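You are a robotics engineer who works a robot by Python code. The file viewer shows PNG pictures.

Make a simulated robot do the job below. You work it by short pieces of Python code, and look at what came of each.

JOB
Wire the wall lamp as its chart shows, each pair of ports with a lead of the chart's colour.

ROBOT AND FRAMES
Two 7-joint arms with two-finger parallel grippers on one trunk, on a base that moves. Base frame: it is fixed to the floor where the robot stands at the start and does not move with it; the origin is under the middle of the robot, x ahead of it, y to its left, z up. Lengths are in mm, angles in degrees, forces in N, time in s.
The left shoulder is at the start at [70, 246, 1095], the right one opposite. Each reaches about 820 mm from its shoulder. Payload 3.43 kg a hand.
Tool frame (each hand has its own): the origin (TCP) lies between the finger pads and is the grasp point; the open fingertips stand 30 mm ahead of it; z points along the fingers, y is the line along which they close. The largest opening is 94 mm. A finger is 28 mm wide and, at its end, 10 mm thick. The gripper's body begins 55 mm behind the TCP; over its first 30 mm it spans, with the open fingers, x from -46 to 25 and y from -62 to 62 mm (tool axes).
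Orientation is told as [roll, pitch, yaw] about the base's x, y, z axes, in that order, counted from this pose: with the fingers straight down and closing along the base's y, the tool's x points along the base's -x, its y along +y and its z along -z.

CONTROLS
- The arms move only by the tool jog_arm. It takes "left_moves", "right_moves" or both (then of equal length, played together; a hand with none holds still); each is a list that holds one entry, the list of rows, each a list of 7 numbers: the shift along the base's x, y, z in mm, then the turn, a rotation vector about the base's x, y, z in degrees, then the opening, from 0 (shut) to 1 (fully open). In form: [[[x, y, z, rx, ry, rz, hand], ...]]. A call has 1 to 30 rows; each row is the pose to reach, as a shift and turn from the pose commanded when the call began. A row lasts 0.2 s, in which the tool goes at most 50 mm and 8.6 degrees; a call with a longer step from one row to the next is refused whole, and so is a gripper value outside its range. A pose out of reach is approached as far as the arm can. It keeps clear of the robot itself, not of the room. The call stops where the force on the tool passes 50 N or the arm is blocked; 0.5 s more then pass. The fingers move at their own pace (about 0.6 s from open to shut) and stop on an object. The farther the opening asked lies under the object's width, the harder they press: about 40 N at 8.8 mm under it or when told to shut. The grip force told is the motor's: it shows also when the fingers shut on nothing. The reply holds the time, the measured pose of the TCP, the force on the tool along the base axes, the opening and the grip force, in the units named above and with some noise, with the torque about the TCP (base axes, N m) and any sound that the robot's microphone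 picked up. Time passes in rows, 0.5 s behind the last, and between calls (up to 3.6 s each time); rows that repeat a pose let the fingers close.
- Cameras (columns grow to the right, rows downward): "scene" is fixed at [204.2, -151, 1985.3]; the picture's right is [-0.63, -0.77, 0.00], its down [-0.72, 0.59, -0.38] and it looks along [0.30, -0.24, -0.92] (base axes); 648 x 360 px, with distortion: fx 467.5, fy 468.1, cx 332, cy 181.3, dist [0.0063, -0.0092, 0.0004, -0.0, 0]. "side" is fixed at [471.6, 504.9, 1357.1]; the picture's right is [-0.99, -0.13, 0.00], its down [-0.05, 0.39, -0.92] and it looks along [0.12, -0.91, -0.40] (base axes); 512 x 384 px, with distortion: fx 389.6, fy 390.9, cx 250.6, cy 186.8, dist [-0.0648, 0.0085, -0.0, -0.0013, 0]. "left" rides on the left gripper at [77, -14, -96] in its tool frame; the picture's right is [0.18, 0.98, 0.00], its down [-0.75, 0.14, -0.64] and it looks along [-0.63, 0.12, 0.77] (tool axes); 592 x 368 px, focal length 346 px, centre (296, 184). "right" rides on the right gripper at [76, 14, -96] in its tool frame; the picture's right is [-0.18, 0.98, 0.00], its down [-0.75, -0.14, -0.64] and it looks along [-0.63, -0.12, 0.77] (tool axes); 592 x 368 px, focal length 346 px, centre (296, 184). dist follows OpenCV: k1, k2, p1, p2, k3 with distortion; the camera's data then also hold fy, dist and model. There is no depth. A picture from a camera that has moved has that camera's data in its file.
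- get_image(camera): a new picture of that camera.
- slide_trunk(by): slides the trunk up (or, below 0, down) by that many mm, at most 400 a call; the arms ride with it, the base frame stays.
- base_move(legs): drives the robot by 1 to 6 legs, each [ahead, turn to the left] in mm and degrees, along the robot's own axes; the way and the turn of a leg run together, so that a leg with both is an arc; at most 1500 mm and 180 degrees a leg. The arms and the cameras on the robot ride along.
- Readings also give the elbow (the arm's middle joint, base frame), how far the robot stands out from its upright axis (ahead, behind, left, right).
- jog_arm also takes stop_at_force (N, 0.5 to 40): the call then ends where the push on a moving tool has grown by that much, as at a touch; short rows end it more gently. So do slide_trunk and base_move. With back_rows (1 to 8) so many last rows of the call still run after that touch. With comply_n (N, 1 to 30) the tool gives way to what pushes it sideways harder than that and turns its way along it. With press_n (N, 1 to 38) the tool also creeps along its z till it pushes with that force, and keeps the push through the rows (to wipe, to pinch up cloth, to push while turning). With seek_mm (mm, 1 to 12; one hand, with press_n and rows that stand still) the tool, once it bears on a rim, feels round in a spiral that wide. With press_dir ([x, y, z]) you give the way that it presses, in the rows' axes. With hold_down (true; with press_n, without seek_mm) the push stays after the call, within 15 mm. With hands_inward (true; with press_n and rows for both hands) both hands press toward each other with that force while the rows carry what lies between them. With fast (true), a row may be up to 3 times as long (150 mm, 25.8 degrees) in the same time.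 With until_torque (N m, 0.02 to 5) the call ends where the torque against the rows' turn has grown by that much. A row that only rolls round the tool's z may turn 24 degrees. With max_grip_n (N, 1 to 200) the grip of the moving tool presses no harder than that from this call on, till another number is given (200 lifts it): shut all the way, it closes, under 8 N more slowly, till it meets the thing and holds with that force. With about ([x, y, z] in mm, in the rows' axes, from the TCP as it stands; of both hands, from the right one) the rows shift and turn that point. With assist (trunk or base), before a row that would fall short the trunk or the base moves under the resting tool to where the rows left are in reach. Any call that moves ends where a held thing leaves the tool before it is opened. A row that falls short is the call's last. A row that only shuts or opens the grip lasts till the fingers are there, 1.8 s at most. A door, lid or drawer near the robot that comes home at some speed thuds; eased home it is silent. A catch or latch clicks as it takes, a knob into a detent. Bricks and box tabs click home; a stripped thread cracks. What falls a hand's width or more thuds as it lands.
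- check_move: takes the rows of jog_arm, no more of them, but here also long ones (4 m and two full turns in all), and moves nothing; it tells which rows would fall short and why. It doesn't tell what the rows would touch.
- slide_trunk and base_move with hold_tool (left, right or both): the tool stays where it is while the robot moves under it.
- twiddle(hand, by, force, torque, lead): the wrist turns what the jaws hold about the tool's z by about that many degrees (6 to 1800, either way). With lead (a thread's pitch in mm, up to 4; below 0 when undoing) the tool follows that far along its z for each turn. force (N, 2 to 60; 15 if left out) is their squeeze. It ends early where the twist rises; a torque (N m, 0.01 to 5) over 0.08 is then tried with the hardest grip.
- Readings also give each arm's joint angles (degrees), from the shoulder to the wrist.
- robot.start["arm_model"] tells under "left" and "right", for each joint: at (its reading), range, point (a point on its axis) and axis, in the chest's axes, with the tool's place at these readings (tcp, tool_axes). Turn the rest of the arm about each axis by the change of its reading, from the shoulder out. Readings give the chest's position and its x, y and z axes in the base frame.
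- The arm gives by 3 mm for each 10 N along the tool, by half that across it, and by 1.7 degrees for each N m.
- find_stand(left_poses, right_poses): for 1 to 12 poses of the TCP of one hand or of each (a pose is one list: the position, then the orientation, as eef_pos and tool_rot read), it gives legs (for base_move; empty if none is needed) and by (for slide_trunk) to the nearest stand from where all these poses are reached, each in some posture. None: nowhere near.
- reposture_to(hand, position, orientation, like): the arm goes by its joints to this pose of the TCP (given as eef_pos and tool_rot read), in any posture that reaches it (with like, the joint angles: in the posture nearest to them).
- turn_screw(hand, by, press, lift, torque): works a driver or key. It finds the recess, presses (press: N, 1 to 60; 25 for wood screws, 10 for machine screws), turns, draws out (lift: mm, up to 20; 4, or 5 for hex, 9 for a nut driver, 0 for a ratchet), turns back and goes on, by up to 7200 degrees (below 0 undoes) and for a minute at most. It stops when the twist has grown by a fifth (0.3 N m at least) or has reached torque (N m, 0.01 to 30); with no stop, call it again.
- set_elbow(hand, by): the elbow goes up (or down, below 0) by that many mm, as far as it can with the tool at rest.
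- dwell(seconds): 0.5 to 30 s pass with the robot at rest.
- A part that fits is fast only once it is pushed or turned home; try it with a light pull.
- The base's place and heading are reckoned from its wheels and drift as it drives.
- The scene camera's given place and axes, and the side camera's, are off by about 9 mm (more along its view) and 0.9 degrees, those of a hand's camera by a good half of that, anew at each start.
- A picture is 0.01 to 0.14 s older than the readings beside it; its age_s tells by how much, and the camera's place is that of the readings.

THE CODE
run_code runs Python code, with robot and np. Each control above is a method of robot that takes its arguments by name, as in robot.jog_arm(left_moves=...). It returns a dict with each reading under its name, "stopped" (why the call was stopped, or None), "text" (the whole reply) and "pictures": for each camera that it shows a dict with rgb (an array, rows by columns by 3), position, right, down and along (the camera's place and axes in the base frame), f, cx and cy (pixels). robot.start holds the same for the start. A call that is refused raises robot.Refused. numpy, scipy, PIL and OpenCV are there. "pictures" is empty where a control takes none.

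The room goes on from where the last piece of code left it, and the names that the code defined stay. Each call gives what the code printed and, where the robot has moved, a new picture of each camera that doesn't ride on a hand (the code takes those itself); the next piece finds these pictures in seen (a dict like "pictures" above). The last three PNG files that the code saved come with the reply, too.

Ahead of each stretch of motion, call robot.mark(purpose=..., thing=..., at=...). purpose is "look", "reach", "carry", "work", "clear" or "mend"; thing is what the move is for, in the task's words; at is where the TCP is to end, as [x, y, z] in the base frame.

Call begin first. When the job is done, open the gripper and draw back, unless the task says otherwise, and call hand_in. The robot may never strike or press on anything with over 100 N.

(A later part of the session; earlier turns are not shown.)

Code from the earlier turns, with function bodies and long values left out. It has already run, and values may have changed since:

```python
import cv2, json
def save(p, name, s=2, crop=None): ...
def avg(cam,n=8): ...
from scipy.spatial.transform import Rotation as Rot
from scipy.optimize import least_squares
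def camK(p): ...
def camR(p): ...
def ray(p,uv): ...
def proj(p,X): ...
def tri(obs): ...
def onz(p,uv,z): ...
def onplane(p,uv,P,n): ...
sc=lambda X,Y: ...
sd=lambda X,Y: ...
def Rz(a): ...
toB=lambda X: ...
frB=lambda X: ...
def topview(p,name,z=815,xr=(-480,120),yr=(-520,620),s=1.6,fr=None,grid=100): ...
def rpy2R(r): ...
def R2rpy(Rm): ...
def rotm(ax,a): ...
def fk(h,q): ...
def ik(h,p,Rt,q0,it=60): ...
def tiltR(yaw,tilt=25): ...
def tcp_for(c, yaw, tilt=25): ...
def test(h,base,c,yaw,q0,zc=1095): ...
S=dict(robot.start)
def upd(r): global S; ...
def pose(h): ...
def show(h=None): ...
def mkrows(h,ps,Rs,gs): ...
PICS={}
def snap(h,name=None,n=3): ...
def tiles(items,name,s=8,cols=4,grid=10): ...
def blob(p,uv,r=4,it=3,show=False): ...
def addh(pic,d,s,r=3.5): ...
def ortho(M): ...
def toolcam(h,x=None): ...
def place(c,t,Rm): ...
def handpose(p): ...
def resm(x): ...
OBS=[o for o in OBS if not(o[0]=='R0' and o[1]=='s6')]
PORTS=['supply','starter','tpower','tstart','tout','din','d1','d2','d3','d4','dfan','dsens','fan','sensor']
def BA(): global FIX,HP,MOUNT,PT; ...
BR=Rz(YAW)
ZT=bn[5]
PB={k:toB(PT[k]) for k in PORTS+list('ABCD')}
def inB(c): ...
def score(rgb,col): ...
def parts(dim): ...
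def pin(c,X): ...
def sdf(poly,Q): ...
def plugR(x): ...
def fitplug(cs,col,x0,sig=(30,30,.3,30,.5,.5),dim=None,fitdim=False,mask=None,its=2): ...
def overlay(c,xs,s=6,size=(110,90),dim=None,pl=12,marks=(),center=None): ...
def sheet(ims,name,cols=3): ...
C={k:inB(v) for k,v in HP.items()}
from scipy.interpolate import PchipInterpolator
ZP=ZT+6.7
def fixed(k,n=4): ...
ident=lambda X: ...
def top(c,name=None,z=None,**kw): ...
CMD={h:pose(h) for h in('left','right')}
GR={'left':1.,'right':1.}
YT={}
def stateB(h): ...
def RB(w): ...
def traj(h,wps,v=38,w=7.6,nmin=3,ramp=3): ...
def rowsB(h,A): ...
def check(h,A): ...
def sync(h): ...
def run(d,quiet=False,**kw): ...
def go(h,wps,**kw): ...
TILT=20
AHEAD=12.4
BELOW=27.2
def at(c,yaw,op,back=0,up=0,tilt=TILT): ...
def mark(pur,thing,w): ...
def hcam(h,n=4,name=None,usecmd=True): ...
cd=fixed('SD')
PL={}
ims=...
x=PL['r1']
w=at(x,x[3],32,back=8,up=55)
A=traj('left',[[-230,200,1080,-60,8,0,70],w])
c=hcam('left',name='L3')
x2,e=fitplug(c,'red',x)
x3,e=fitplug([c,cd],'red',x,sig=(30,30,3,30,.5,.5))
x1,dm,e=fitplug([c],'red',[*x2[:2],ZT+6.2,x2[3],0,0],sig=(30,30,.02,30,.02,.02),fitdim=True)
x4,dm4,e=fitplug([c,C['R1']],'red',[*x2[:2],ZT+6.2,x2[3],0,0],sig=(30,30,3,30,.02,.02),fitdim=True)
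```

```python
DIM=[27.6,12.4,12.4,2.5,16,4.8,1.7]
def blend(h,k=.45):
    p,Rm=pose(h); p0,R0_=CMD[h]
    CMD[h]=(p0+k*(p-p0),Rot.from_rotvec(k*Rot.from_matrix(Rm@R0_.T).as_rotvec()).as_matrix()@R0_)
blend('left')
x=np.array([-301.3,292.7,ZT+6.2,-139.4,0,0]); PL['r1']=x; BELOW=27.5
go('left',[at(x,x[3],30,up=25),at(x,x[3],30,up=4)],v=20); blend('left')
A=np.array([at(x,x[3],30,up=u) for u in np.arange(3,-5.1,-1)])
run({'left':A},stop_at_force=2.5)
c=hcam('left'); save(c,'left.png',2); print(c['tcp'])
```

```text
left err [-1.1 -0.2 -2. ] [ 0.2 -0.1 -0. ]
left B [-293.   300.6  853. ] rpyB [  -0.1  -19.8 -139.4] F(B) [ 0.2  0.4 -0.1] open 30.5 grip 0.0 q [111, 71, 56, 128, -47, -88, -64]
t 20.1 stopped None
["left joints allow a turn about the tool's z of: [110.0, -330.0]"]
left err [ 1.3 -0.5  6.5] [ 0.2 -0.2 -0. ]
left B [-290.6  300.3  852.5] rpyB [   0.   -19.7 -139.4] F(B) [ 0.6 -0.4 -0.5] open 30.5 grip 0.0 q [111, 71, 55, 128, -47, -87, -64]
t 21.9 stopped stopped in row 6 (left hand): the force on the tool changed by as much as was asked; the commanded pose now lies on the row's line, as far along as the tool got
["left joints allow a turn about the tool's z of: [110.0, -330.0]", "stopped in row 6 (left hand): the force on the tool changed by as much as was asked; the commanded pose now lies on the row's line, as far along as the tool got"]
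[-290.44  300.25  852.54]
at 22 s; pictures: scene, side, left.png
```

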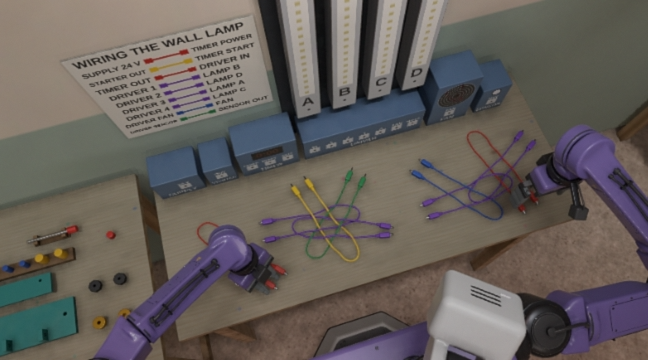

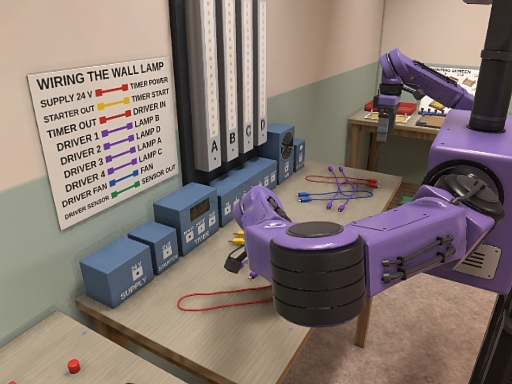

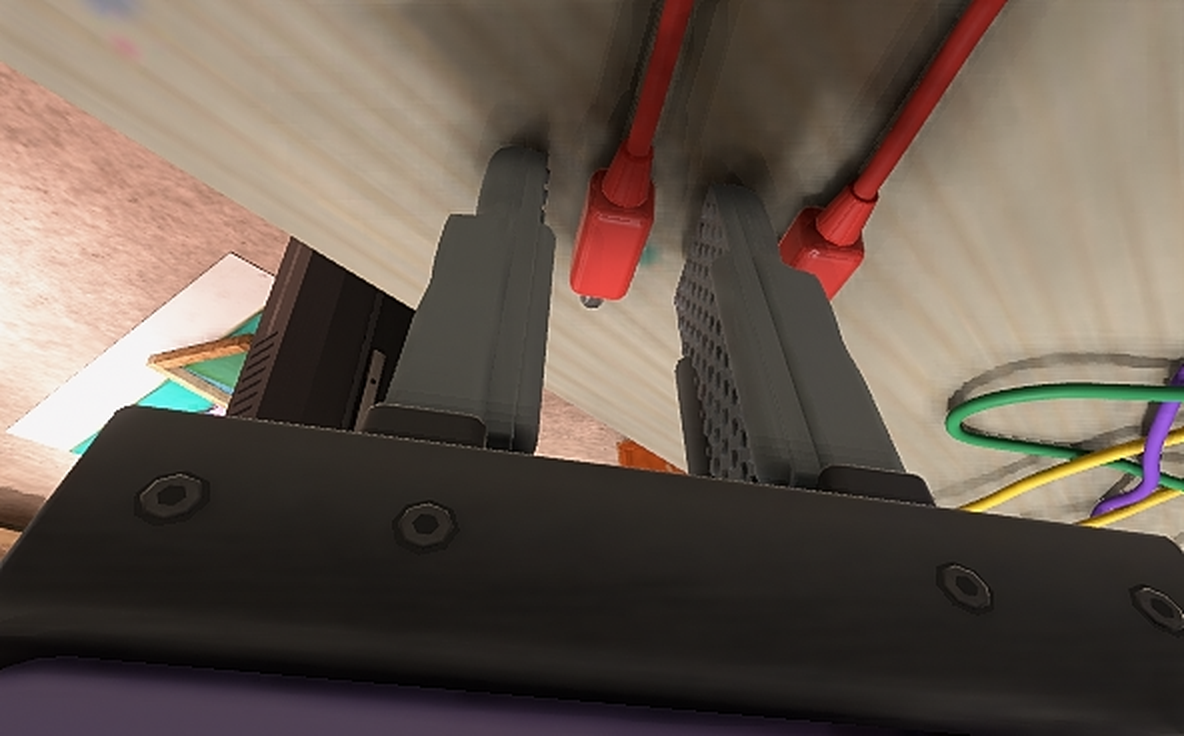

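```python
c4=hcam('left',name='L4')
p3=PICS['L3']; t,Rm=handpose(p3); c3=inB(place(toolcam('left'),t,Rm)); c3['rgb']=p3['rgb']
xx,dm,e=fitplug([c3,c4],'red',x,sig=(30,30,3,30,.02,.02),fitdim=True); print(xx,dm,e)
x5,e=fitplug([c4],'red',xx,sig=(30,30,.02,30,.02,.02),dim=dm); 
def rel(c,x):
    yaw=R2rpy(c['R'])[2]; return (x[:3]-c['tcp'])@Rz(yaw), (x[3]-yaw+180)%360-180
print(rel(c4,x5))
sheet([overlay(c3,[xx],dim=dm,pl=9),overlay(c4,[xx],dim=dm,pl=9),overlay(c4,[x5],dim=dm,pl=9)],'t.png')
```

```text
[-300.94  292.27  823.74 -139.25   -0.      0.  ] [28.69 12.37 11.28  2.31 12.69  5.01  2.3 ] 0.22242845244468465
(array([ 13.02,  -0.48, -28.8 ]), np.float64(0.42894453128721466))
at 22 s; pictures: t.png
```

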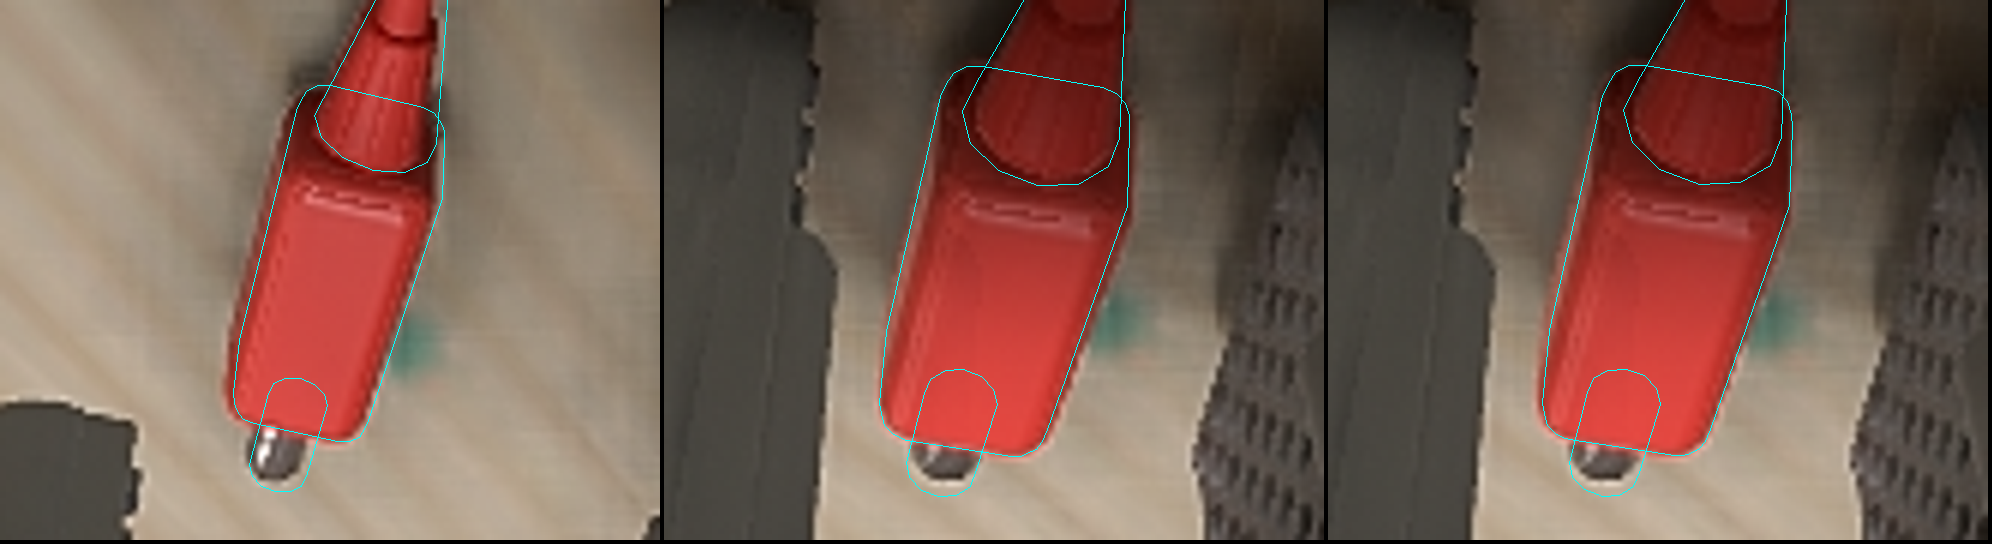

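```python
AHEAD=13.0; BELOW=28.0
def close(h,dz=0):
    w=stateB(h); w[2]+=dz; w[6]=0; return run({h:np.array([w]*3)})
def front(k,gap=37): return PB[k]+[-gap,0,0]
close('left',-.7)
w=stateB('left'); w1=w.copy(); w1[2]+=30; w1[3]+=8
tgt=at(front('tpower'),0,0)
A=traj('left',[w1,at([-215,290,905],-70,0),at([-90,266,880],-8,0),tgt],v=30,w=7); check('left',A)
if S['left_opening']>8:
    mark('carry','red lead',tgt); run({'left':A}); blend('left')
    c=hcam('left',name='L5'); save(c,'left.png',2)
```

```text
left err [ 0.  -0.1  0.7] [ 0. -0.  0.]
left B [-290.5  300.2  852.5] rpyB [   0.   -19.7 -139.4] F(B) [-0.3  0.2  0. ] open 11.5 grip 39.9 q [111, 71, 55, 128, -47, -87, -64]
t 22.8 stopped None
["left joints allow a turn about the tool's z of: [110.0, -330.0]"]
24 every row is in reach
left err [-0.7  0.9  1.2] [-0.1 -0.4  0.1]
left B [-50.6 263.4 891.1] rpyB [ -0.1 -20.4   0.1] F(B) [ 0.8 -0.5 -1. ] open 11.5 grip 40.2 q [116, 38, 52, 98, -73, -65, 77]
t 28.3 stopped None
["left joints allow a turn about the tool's z of: [250.0, -170.0]"]
at 28 s; pictures: scene, side, left.png
```

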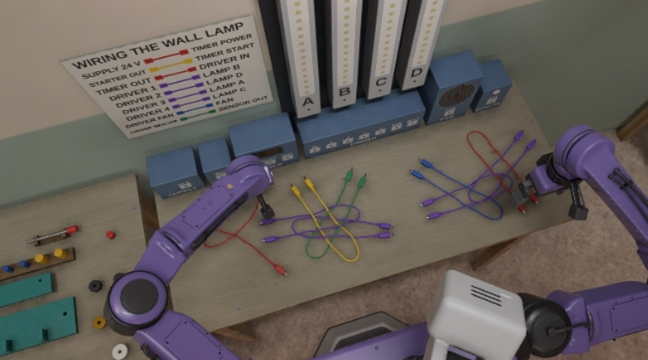

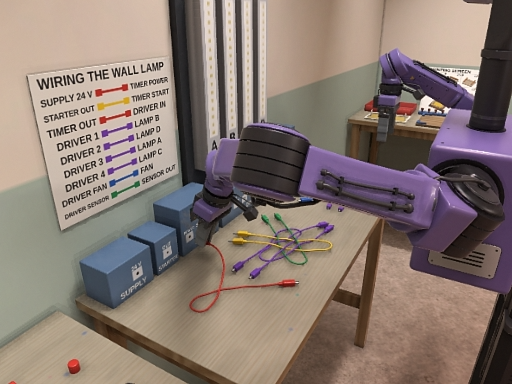

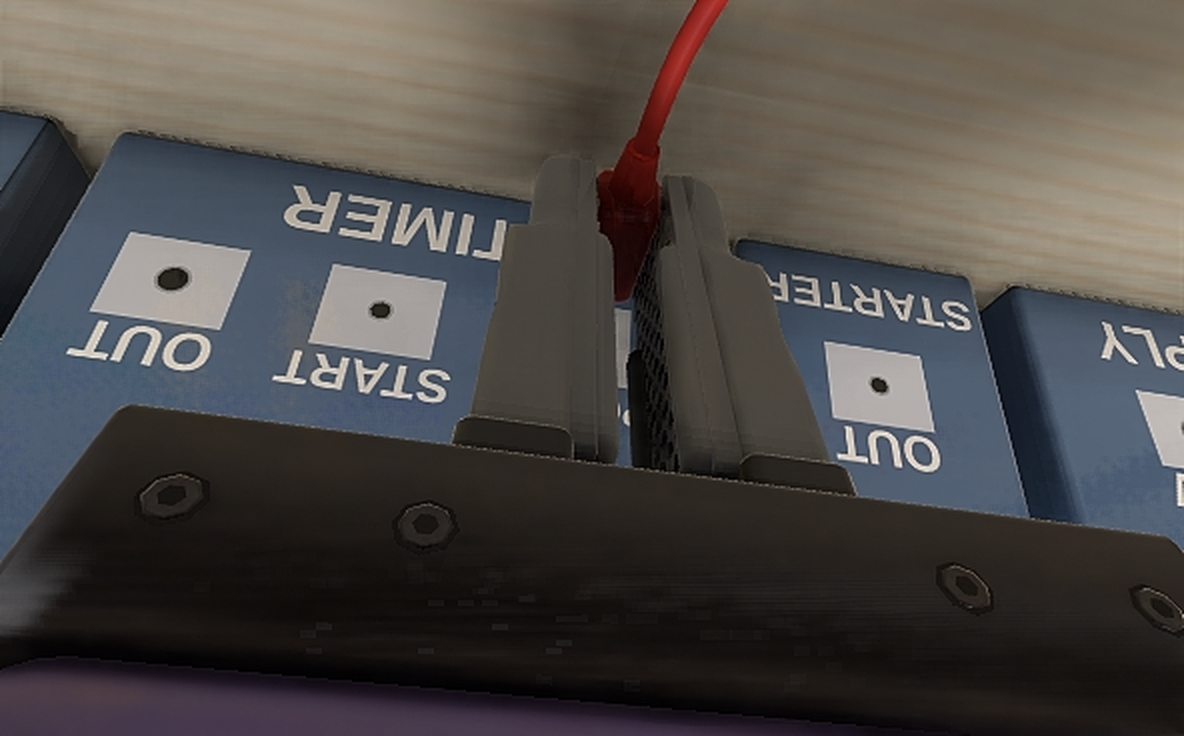

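```python
def holes(c,keys,r=None):
    out={}
    for k in keys:
        u=pin(c,PB[k]); dist=np.linalg.norm(PB[k]-c['position']); rr=r or 346*6/dist
        b=blob(c,u,rr,5); X=onplane(c,b,PB[k],np.array([1.,0,0])); out[k]=(b,X-PB[k]); print(k,b.round(1),(X-PB[k]).round(2))
    return out
H=holes(c,['tout','tstart','starter'])
def held(c,d=(AHEAD,0,-BELOW)):
    r=R2rpy(c['R']); Rm=c['R']@rpy2R([0,-TILT,0]).T; e=Rot.from_matrix(Rm).as_euler('xyz',degrees=True)
    return np.r_[c['tcp']+Rm@np.array(d),e[2],-e[1],e[0]]
xh=held(c,(13,0,-28.8)); print(xh,c['tcp'])
sq=[pin(c,PB['tpower']+[0,a,b]) for a in(-13,13) for b in(-13,13)]+[pin(c,PB['tstart']+[0,a,b]) for a in(-13,13) for b in(-13,13)]
c2=dict(c); c2['rgb']=(255*(c['rgb']/255.)**.6).astype(np.uint8)
sheet([overlay(c2,[xh],s=8,size=(190,130),pl=9,marks=sq+[pin(c,PB['tpower'])],center=(250,135))],'t.png')
```

```text
tout [ 86.5 139.6] [-0.  -0.4  2.5]
tstart [190.3 155.3] [-0.   -0.63  2.44]
starter [439.6 192.8] [ 0.   -1.73  2.64]
[-37.85 263.31 862.59   0.09   0.44  -0.06] [-51.07 263.32 891.29]
at 28 s; pictures: t.png
```

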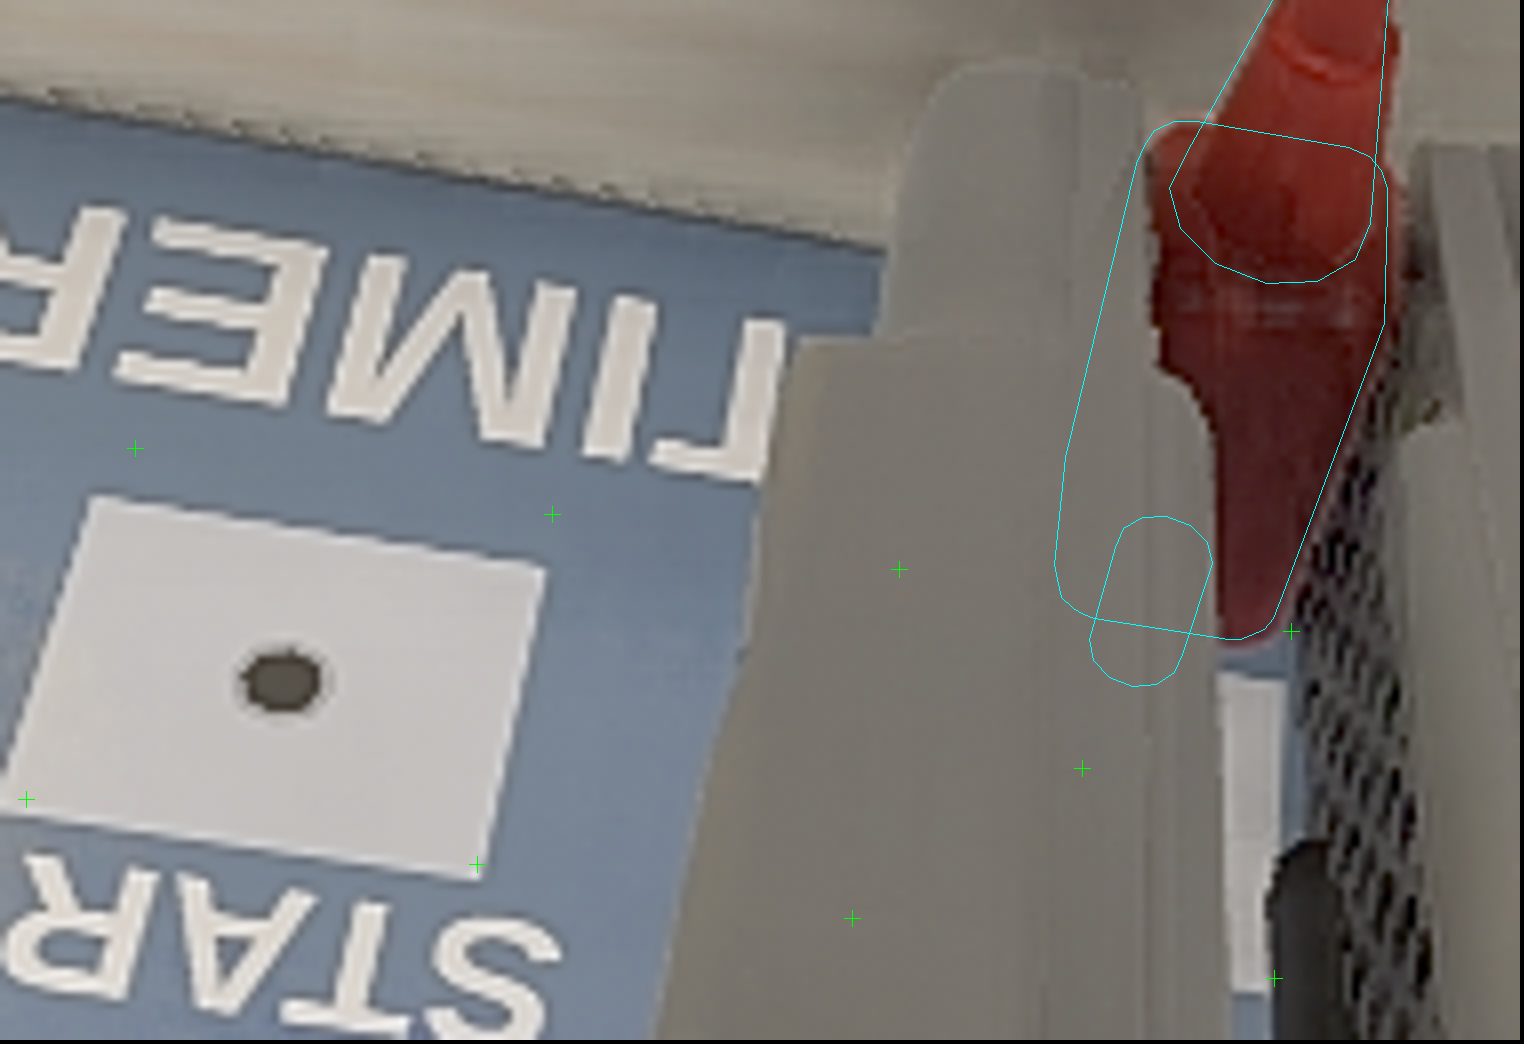

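```python
for k,(b,_) in H.items(): OBS.append(('L5',k,b,.3))
tiles([(PICS['L3'],(318,64),(40,40),'L3'),(PICS['L4'],(324,127),(40,40),'L4'),(PICS['R1'],(533,123),(40,40),'R1'),(PICS['L4'],(58,15),(50,40),'L4'),(PICS['L5'],(60,70),(40,40),'L5'),(PICS['L5'],(485,140),(60,40),'L5'),(PICS['L2'],(360,110),(40,40),'L2'),(PICS['L0'],(24,85),(40,40),'L0')],'t.png',s=8)
OBS+=[('L3','s7',np.array([317.5,63.5]),.8),('L4','s7',np.array([324,127.3]),.8),('R1','s7',np.array([533.8,123]),.8)]
OBS+=[('L5','timBR',np.array([62.5,65.5]),1),('L2','timBR',np.array([361.5,109.3]),.8),('L0','timBR',np.array([24,85]),.8)]
bn=BA()
for k in PT: print(k,toB(PT[k]).round(1),end='; ')
```

```text
cost 54.116334952573396 n 163
mount {'left': array([-8.9 , -2.36,  2.92,  0.17, -0.7 ,  0.12]), 'right': array([ 1.41,  1.7 , -1.75, -0.12,  0.09,  0.11])} +- [0.31 0.21 0.34 0.06 0.14 0.08 0.34 0.22 0.36 0.07 0.14 0.09]
fix {'SC': array([ 4.89,  6.78, -9.74,  0.34, -0.67, -0.47]), 'SD': array([ 2.75,  6.84, -0.59, -0.13, -0.44, -0.06])} pre [3.07 1.7  0.08] scr [ 24.66 -62.49  38.66  21.23]
bench [ -22.89  796.58  863.83  834.46 1008.13  818.78] +- [0.11 0.76 0.65 1.12 1.03 0.78]
   SC tstart [0.33 1.12]
   SD dfan [-1.26 -0.3 ]
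   SC dsens [0.42 0.8 ]
   SD dsens [2.55 0.56]
A [  38.2   88.8 1008.1]; B [  38.    -1.3 1008.1]; C [  37.9  -91.2 1008.1]; D [  37.7 -181.4 1008.1]; b1 [-129.9 -151.5  826.3]; b2 [-108.7 -186.   828.7]; d1 [  0.2  45.7 863.8]; d2 [  0.1  -0.3 863.8]; d3 [  0.1 -46.1 863.9]; d4 [  0.  -92.1 863.7]; dfan [  -0.2 -139.2  863.8]; din [  0.3  91.6 863.8]; drvBL [  3.3 119.7 818.8]; drvTL [  1.9 119.6 918.8]; dsens [   0.  -183.9  863.9]; fan [  -0.3 -291.   863.9]; g1 [-81.6  22.5 826.5]; g1t [-60.    4.2 824.6]; g2 [-109.6   -5.1  827.5]; g2t [-89.4 -23.8 824.3]; p5 [-214.2 -151.3  828.3]; p5t [-217.9 -128.1  824.6]; p6 [-252.  -154.7  825.8]; p6t [-253.1 -130.   824.3]; r3 [-293.8 -374.9  827.7]; r3t [-318.8 -380.3  826.1]; s1 [-216.6  -75.7  818.8]; s2 [-117.6  -39.6  818.8]; s3 [-70.4 115.1 818.8]; s4 [ -46.7 -267.5  818.8]; s5 [-139.7 -223.5  818.8]; s7 [-301.7  278.8  818.8]; sensor [  -0.5 -416.3  863.8]; starter [  0.7 343.1 863.9]; supBL [  5.  510.9 818.8]; supTL [  1.5 510.6 908.1]; supTLb [ 85.2 511.2 905.5]; supply [  0.9 437.8 863.8]; timBR [  2.6 137.  819.3]; timTL [  1.  289.  947.3]; tout [  0.4 165.4 863.8]; tpower [  0.6 261.5 863.9]; tstart [  0.6 213.3 863.8]; y1 [-80.3 169.6 827.1]; y1t [-56.  177.4 822.5]; y2 [-70.1 129.7 826.9]; y2t [-45.5 138.4 823.5];
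at 28 s; pictures: t.png
```

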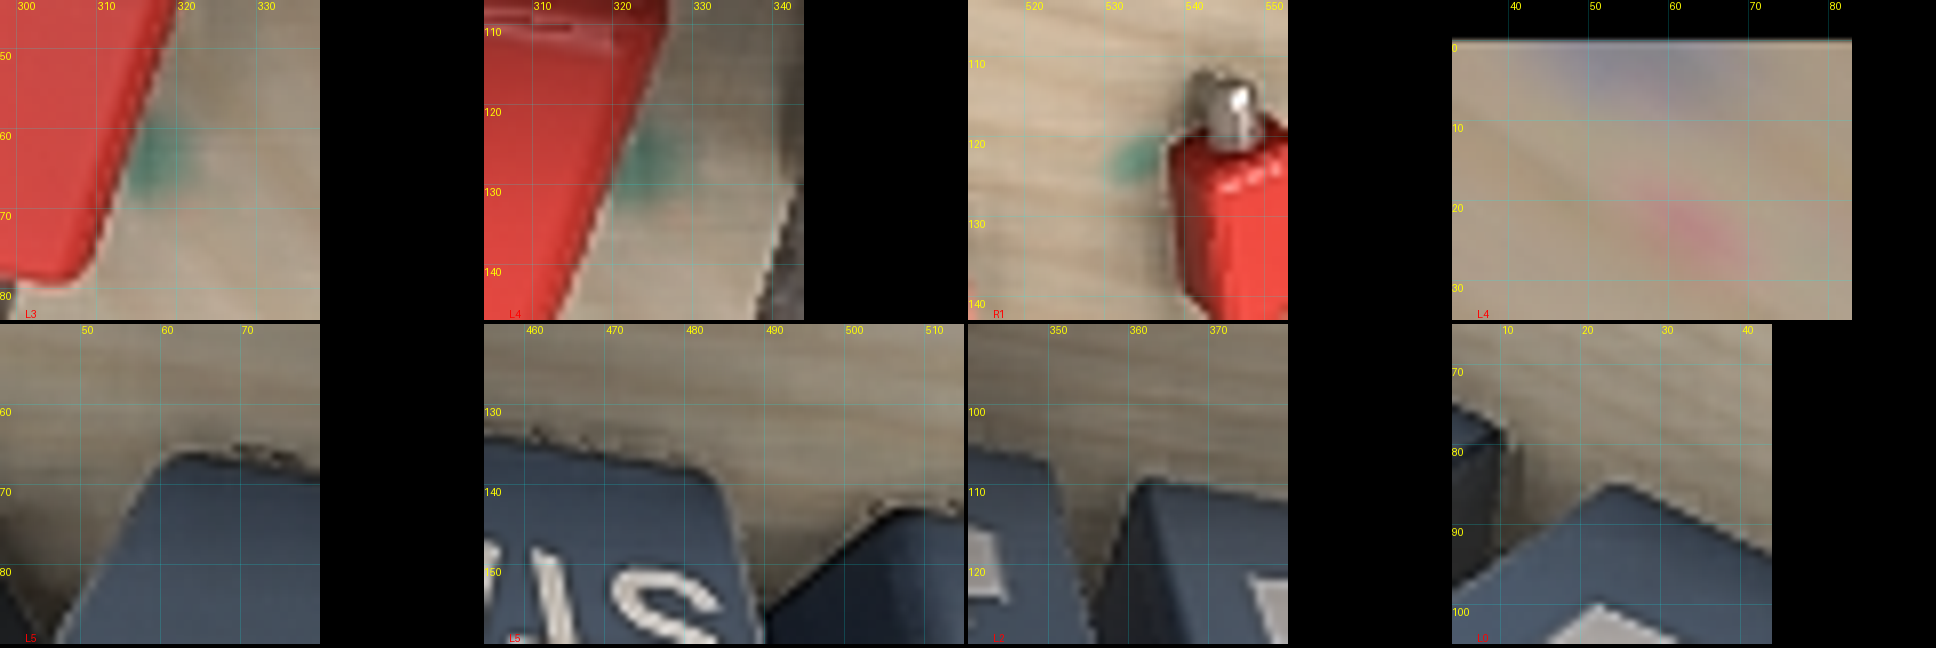

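```python
YAW=bn[0]; BR=Rz(YAW); BO=np.array([*PT['d2'][:2],0]); ZT=bn[5]; ZP=ZT+6.2
PB={k:toB(PT[k]) for k in PORTS+list('ABCD')}
def recam(name):
    p=PICS[name]; t,Rm=handpose(p); c=inB(place(toolcam(p['hand']),t,Rm)); c.update(rgb=p['rgb'],tcp=toB(t),R=BR.T@Rm); return c
c4=recam('L4'); x5,e=fitplug([c4],'red',[-301,292.3,ZP,-139.3,0,0],sig=(30,30,.02,30,.02,.02)); print(rel(c4,x5))
c=recam('L5'); H=holes(c,['tout','tstart','starter']); print(c['tcp'],stateB('left'),PB['tpower'])
print('plate corner',onplane(c,(155+1285/8,70+681/8),PB['tpower'],np.array([1.,0,0]))-PB['tpower'])
for uv in[(93,496),(547,569),(481,879)]: print(onplane(c,(155+uv[0]/8,70+uv[1]/8),PB['tpower'],np.array([1.,0,0]))-PB['tstart'])
```

```text
(array([ 11.36,  -0.75, -27.57]), np.float64(0.17411199386961584))
tout [ 86.5 139.6] [-0.    0.04  0.34]
tstart [190.3 155.3] [-0.    0.03  0.32]
starter [439.6 192.8] [-0.   -0.08  0.39]
[-51.61 263.48 891.29] [-50.77 263.07 890.46   0.14  20.18  -0.04   0.  ] [  0.08 261.73 863.87]
plate corner [ -0.    13.81 -11.19]
[ -0.07 -13.97 -11.  ]
[ -0.07  14.08 -10.86]
[-0.07 14.07 11.87]
at 28 s; pictures: none, as the robot has not moved
```

```python
AHEAD=11.4; BELOW=27.6
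w=stateB('left'); w[:3]+=[0,-2.0,.3]; w[3:6]=[0,TILT,0]
def line(w,xs): 
    A=np.repeat(w[None],len(xs),0); A[:,0]=xs; return A
mark('work','red lead into TIMER POWER',np.r_[-25,w[1:]])
A=line(w,[-47,-43,-39.5,-37,-35.5,-34,-32.5,-31,-29.5,-28,-26.5,-25,-24,-23])
r=run({'left':A},stop_at_force=8); print(r['left_ft_torque'])
c=hcam('left'); save(c,'left.png',2); print(c['tcp']); H=holes(c,['tout','tstart','starter'])
```

```text
left err [-7.3  1.  -0.5] [-0.1  0.6 -0. ]
left B [-30.3 262.  890.3] rpyB [ -0.1 -19.4  -0. ] F(B) [-1.9  0.4 -1.4] open 11.5 grip 40.3 q [114, 35, 53, 92, -68, -65, 72]
t 31.4 stopped stopped in row 13 (left hand): the force on the tool changed by as much as was asked; the commanded pose now lies on the row's line, as far along as the tool got
["left joints allow a turn about the tool's z of: [250.0, -170.0]", "stopped in row 13 (left hand): the force on the tool changed by as much as was asked; the commanded pose now lies on the row's line, as far along as the tool got"]
[0.03, 0.08, -0.03]
[-30.77 262.16 890.34]
tout [ 73.7 111.9] [-0.    0.21 -1.27]
tstart [190.5 130.2] [ 0.    0.49 -1.42]
starter [467.5 173.9] [-0.    1.18 -1.36]
at 31 s; pictures: scene, side, left.png
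```

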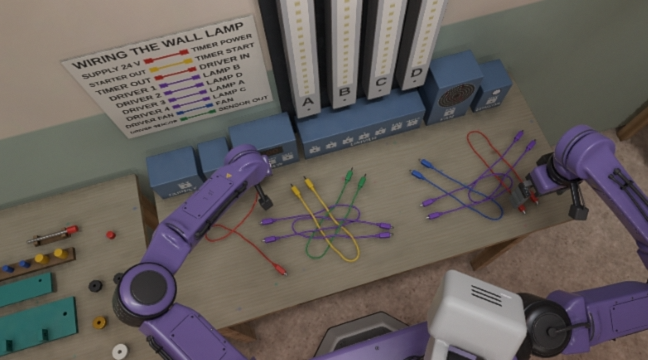

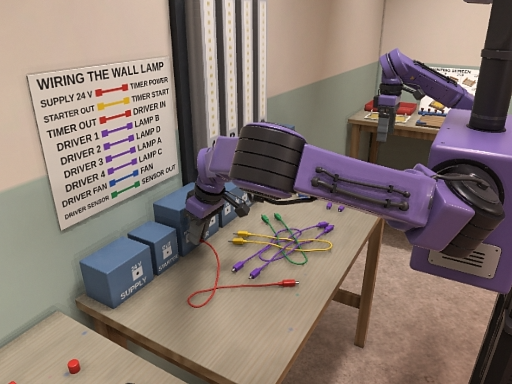

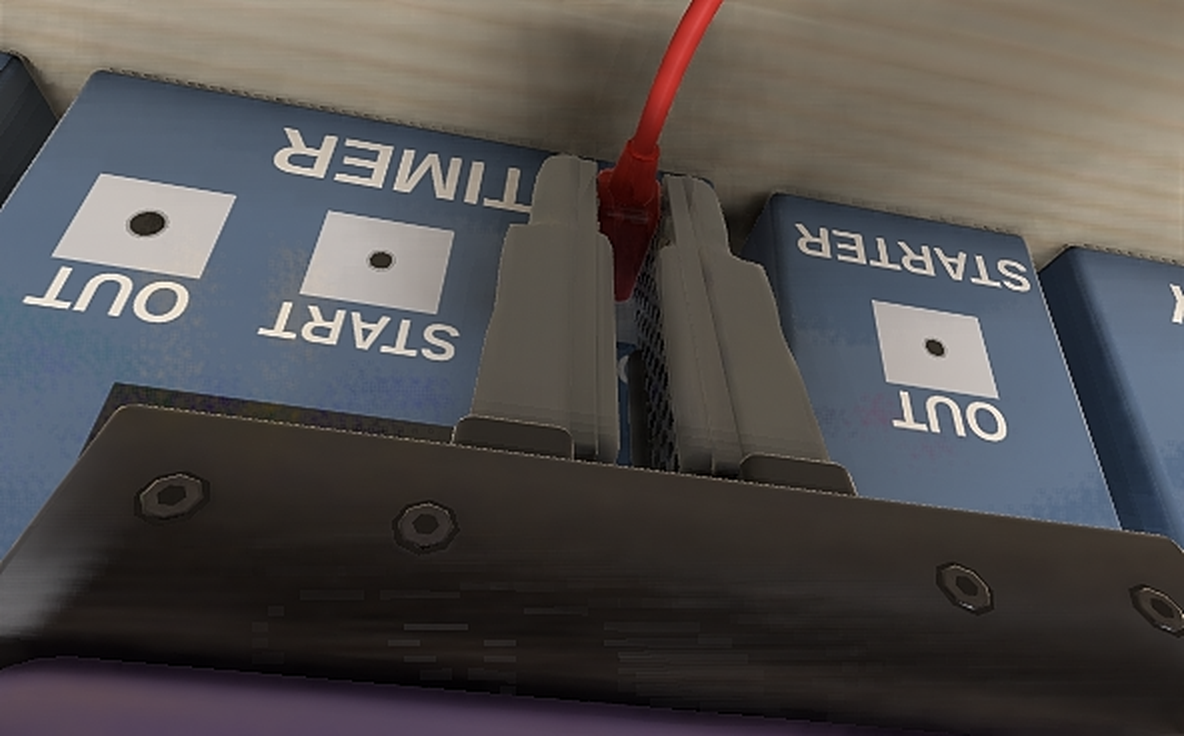

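```python
def locate(c,keys,verbose=True):
    """true TCP place from the holes seen"""
    uv=np.array([blob(c,pin(c,PB[k]),346*6/np.linalg.norm(PB[k]-c['position']),5) for k in keys]); X=np.array([PB[k] for k in keys])
    so=least_squares(lambda d:np.r_[((pin({**c,'position':c['position']+d},X)-uv)/.3).ravel(),d/1.5],np.zeros(3))
    if verbose: print('tcp by holes',(c['tcp']+so.x).round(2),'shift',so.x.round(2),'res',(so.fun[:-3]*.3).round(1))
    return c['tcp']+so.x
locate(recam('L5'),['tout','tstart','starter']); locate(c,['tout','tstart','starter'])
def press(h,n,rows=6,**kw):
    w=stateB(h); return run({h:np.array([w]*rows)},press_n=n,press_dir=[float(a) for a in BR[:,0]],**kw)
r=press('left',16); print(r['left_ft_torque'])
c=hcam('left'); save(c,'left.png',2); locate(c,['tout','tstart','starter'])
```

```text
tcp by holes [-51.7  263.48 891.  ] shift [-0.1   0.   -0.29] res [ 0.   0.  -0.   0.   0.  -0.1]
tcp by holes [-30.08 261.52 891.18] shift [ 0.68 -0.64  0.84] res [ 0.1 -0.1 -0.1  0.1  0.   0. ]
left err [ 3.7 -1.1 -0.2] [ 0.1 -0.3 -0.2]
left B [-26.6 260.9 890.1] rpyB [  0.  -19.7  -0.2] F(B) [-9.4 -0.2 -1. ] open 11.5 grip 40.1 q [114, 34, 53, 91, -69, -65, 72]
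t 33.1 stopped None
["left joints allow a turn about the tool's z of: [250.0, -170.0]", 'heard: snap']
[0.09, 0.27, -0.02]
tcp by holes [-26.62 261.64 891.11] shift [-0.11  0.68  0.63] res [ 0.1  0.1 -0.1  0.2  0.1 -0.3]
at 33 s; pictures: scene, side, left.png
```

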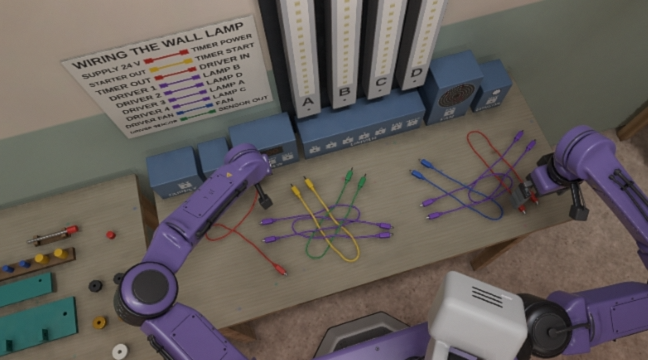

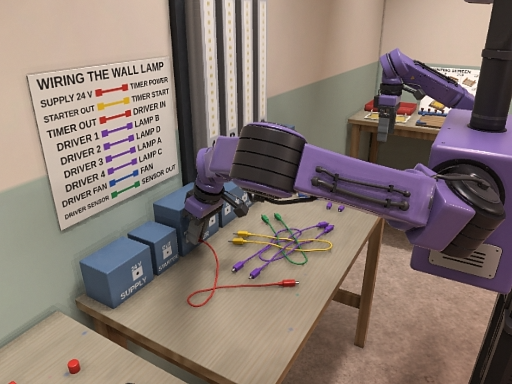

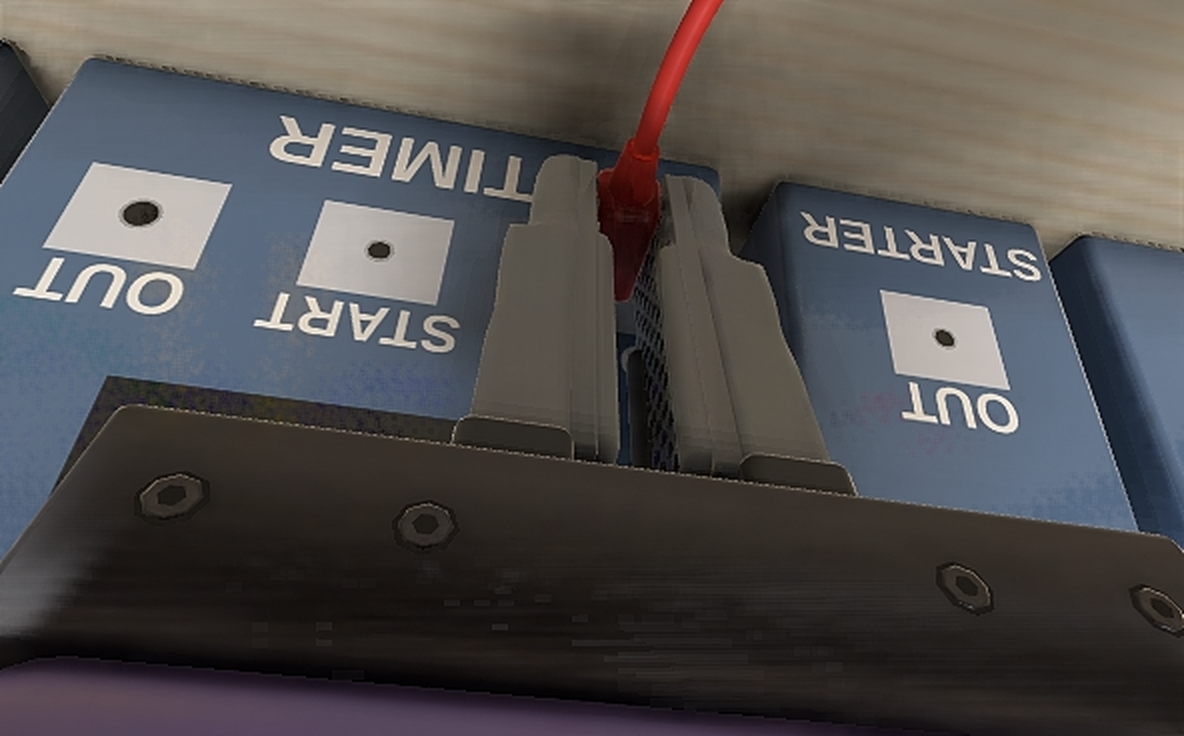

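```python
w=stateB('left'); A=line(w,w[0]+np.array([-1.2,-2.2,-2.2,-2.2,-2.2]))
r=run({'left':A}); print(r['text'])
c=hcam('left'); locate(c,['tout','tstart','starter'])
```

```text
left err [ 2.3  0.  -0.1] [-0.  -0.3  0. ]
left B [-26.5 260.9 890. ] rpyB [  0.  -20.   -0.2] F(B) [-4.4 -3.6 -0.7] open 11.5 grip 40.5 q [114, 34, 53, 91, -69, -65, 72]
t 34.2 stopped None
["left joints allow a turn about the tool's z of: [250.0, -170.0]"]
clock: 34.2
left_eef_pos: [714.4, -287.6, 890.0]
left_tool_rot: [0.0, -20.0, -23.1]
left_contact_force: [-5.4, -1.6, -0.7]
left_mean force: [-4.86, -0.35, -0.85]
left_ft_torque: [0.0, 0.11, -0.09]
left_opening: 11.5
left_finger_force: 40.5
left_joint angles: [114.1, 34.5, 52.9, 91.1, -69.0, -64.6, 71.6]
left_elbow: [518.1, 24.1, 1185.6]
right_eef_pos: [211.3, -708.5, 1049.1]
right_tool_rot: [-0.1, 0.0, -22.7]
right_contact_force: [-0.4, -0.1, 0.0]
right_mean force: [-0.26, -0.28, -0.21]
right_ft_torque: [0.01, 0.02, 0.0]
right_opening: 93.8
right_finger_force: 0.1
right_joint angles: [109.0, 101.6, 100.7, 130.2, -8.8, -152.7, 96.0]
right_elbow: [-88.6, -730.4, 1094.9]
left joints allow a turn about the tool's z of: [250.0, -170.0]
trunk travel left (down, up): [-677.0, 163.0]
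robot x, y, heading: [79.2, -218.9, -22.8]
stands out: [634.0, 272.0, 471.0, 602.0]
chest position: [80.5, -219.3, 1098.0]
chest axes: [[0.9218, -0.3876, 0.0004], [0.3876, 0.9218, 0.0005], [-0.0005, -0.0003, 1.0]]
tcp by holes [-26.55 261.6  890.97] shift [-0.62  0.77  0.81] res [-0.   0.1 -0.   0.1  0.1 -0.3]
at 34 s; pictures: scene, side
```

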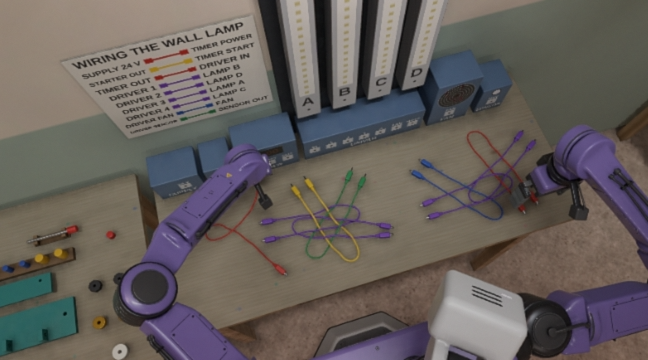

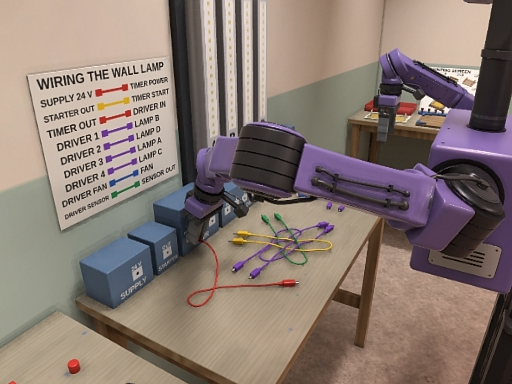

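```python
w=stateB('left'); A=line(w,w[0]+np.array([-1.6,-3.2,-3.2,-3.2,-3.2]))
r=run({'left':A}); print(np.array(r['left_mean force'])@BR)
c=hcam('left'); locate(c,['tout','tstart','starter'])
cs=fixed('SC'); cd=fixed('SD'); top(cs,'top.png',xr=(-400,50),yr=(-100,560),s=2)
x,e=fitplug([cd,cs],'red',PL['r2']); print(x,e)
```

```text
left err [ 5.4  0.1 -0.3] [ 0.1 -0.7  0. ]
left B [-26.6 261.  889.8] rpyB [  0.1 -20.4  -0.2] F(B) [ 3.3 -3.7 -0.8] open 11.5 grip 40.3 q [114, 35, 53, 92, -70, -64, 72]
t 35.3 stopped None
["left joints allow a turn about the tool's z of: [250.0, -170.0]"]
[ 2.48 -2.85 -0.82]
tcp by holes [-26.74 261.58 890.77] shift [0.05 0.64 0.21] res [-0.   0.2 -0.   0.1  0.1 -0.3]
[-270.99  260.62  824.53 -145.12   -0.12    0.04] 0.15184948628918749
at 35 s; pictures: scene, side, top.png
```

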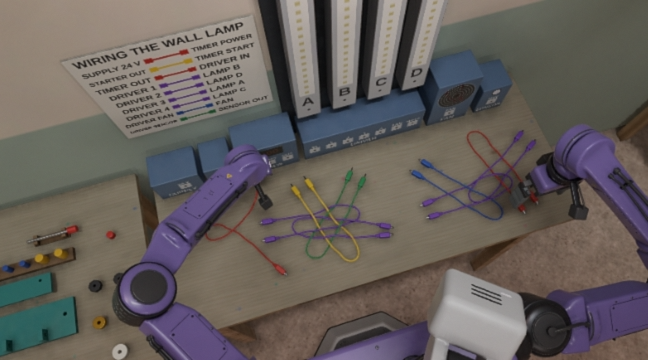

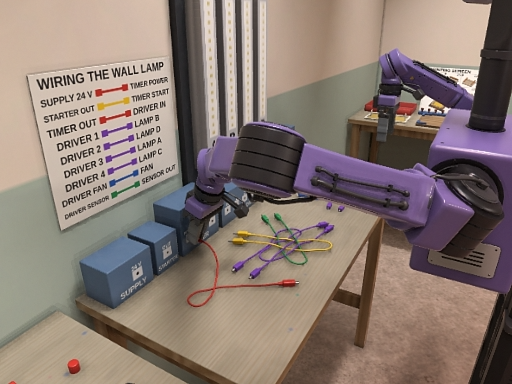

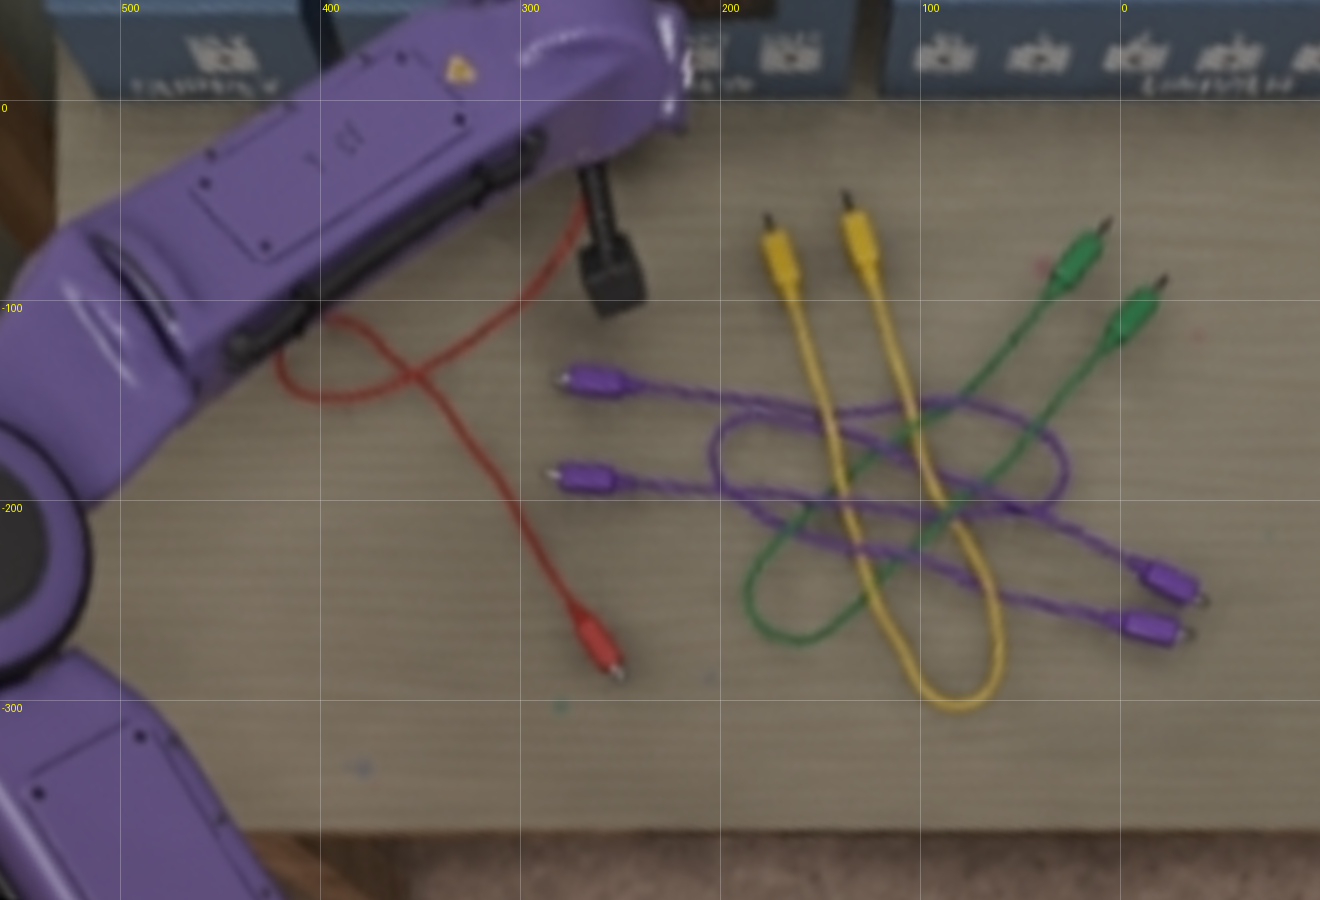

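```python
def unload(h):
    """commanded pose = measured one less the spring of the arm"""
    sync(h); F=np.array(S.get(h+'_mean force',S[h+'_contact_force'])); CMD[h]=(CMD[h][0]-F/2.3*0.8,CMD[h][1])
def leave(h,wps,op=26,**kw):
    w=stateB(h); w[6]=op; g=GR[h]; GR[h]=op/94
    w1=w.copy(); w1[0]-=22; w1[2]+=45
    A=np.r_[[w],traj(h,[w1]+list(wps),**kw)]; GR[h]=g; return A
def pre(x,op=32): return at(x,x[3],op,back=8,up=55)
unload('left'); PL['r2']=x
A=leave('left',[at([-190,265,915],-75,30),pre(x)]); check('left',A)
mark('reach','red lead, second plug',at(x,x[3],30)); run({'left':A}); blend('left')
def look(h,col,x,sig=(30,30,.05,30,.05,.05)):
    c=hcam(h); x2,e=fitplug(c,col,[x[0],x[1],ZP,x[3],0,0],sig=sig); print('plug',x2,'rms',round(e,3),'rel',rel(c,x2))
    save(c,h+'.png',2); sheet([overlay(c,[x2],pl=9)],'t.png'); return c,x2
c,x=look('left','red',x)
```

```text
24 every row is in reach
left err [-1.   0.3  0.3] [ 0.1 -0.4  0.3]
left B [-256.1  272.   907.4] rpyB [   0.2  -19.6 -144.9] F(B) [0.6 0.6 1.1] open 31.8 grip 0.0 q [112, 61, 64, 120, -36, -95, -64]
t 41.9 stopped None
["left joints allow a turn about the tool's z of: [120.0, -320.0]"]
plug [-274.97  259.07  824.97 -145.51   -0.01    0.  ] rms 0.088 rel (array([ 22.94,  -0.89, -82.33]), np.float64(-0.6498287636097473))
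at 42 s; pictures: scene, side, left.png, t.png
```

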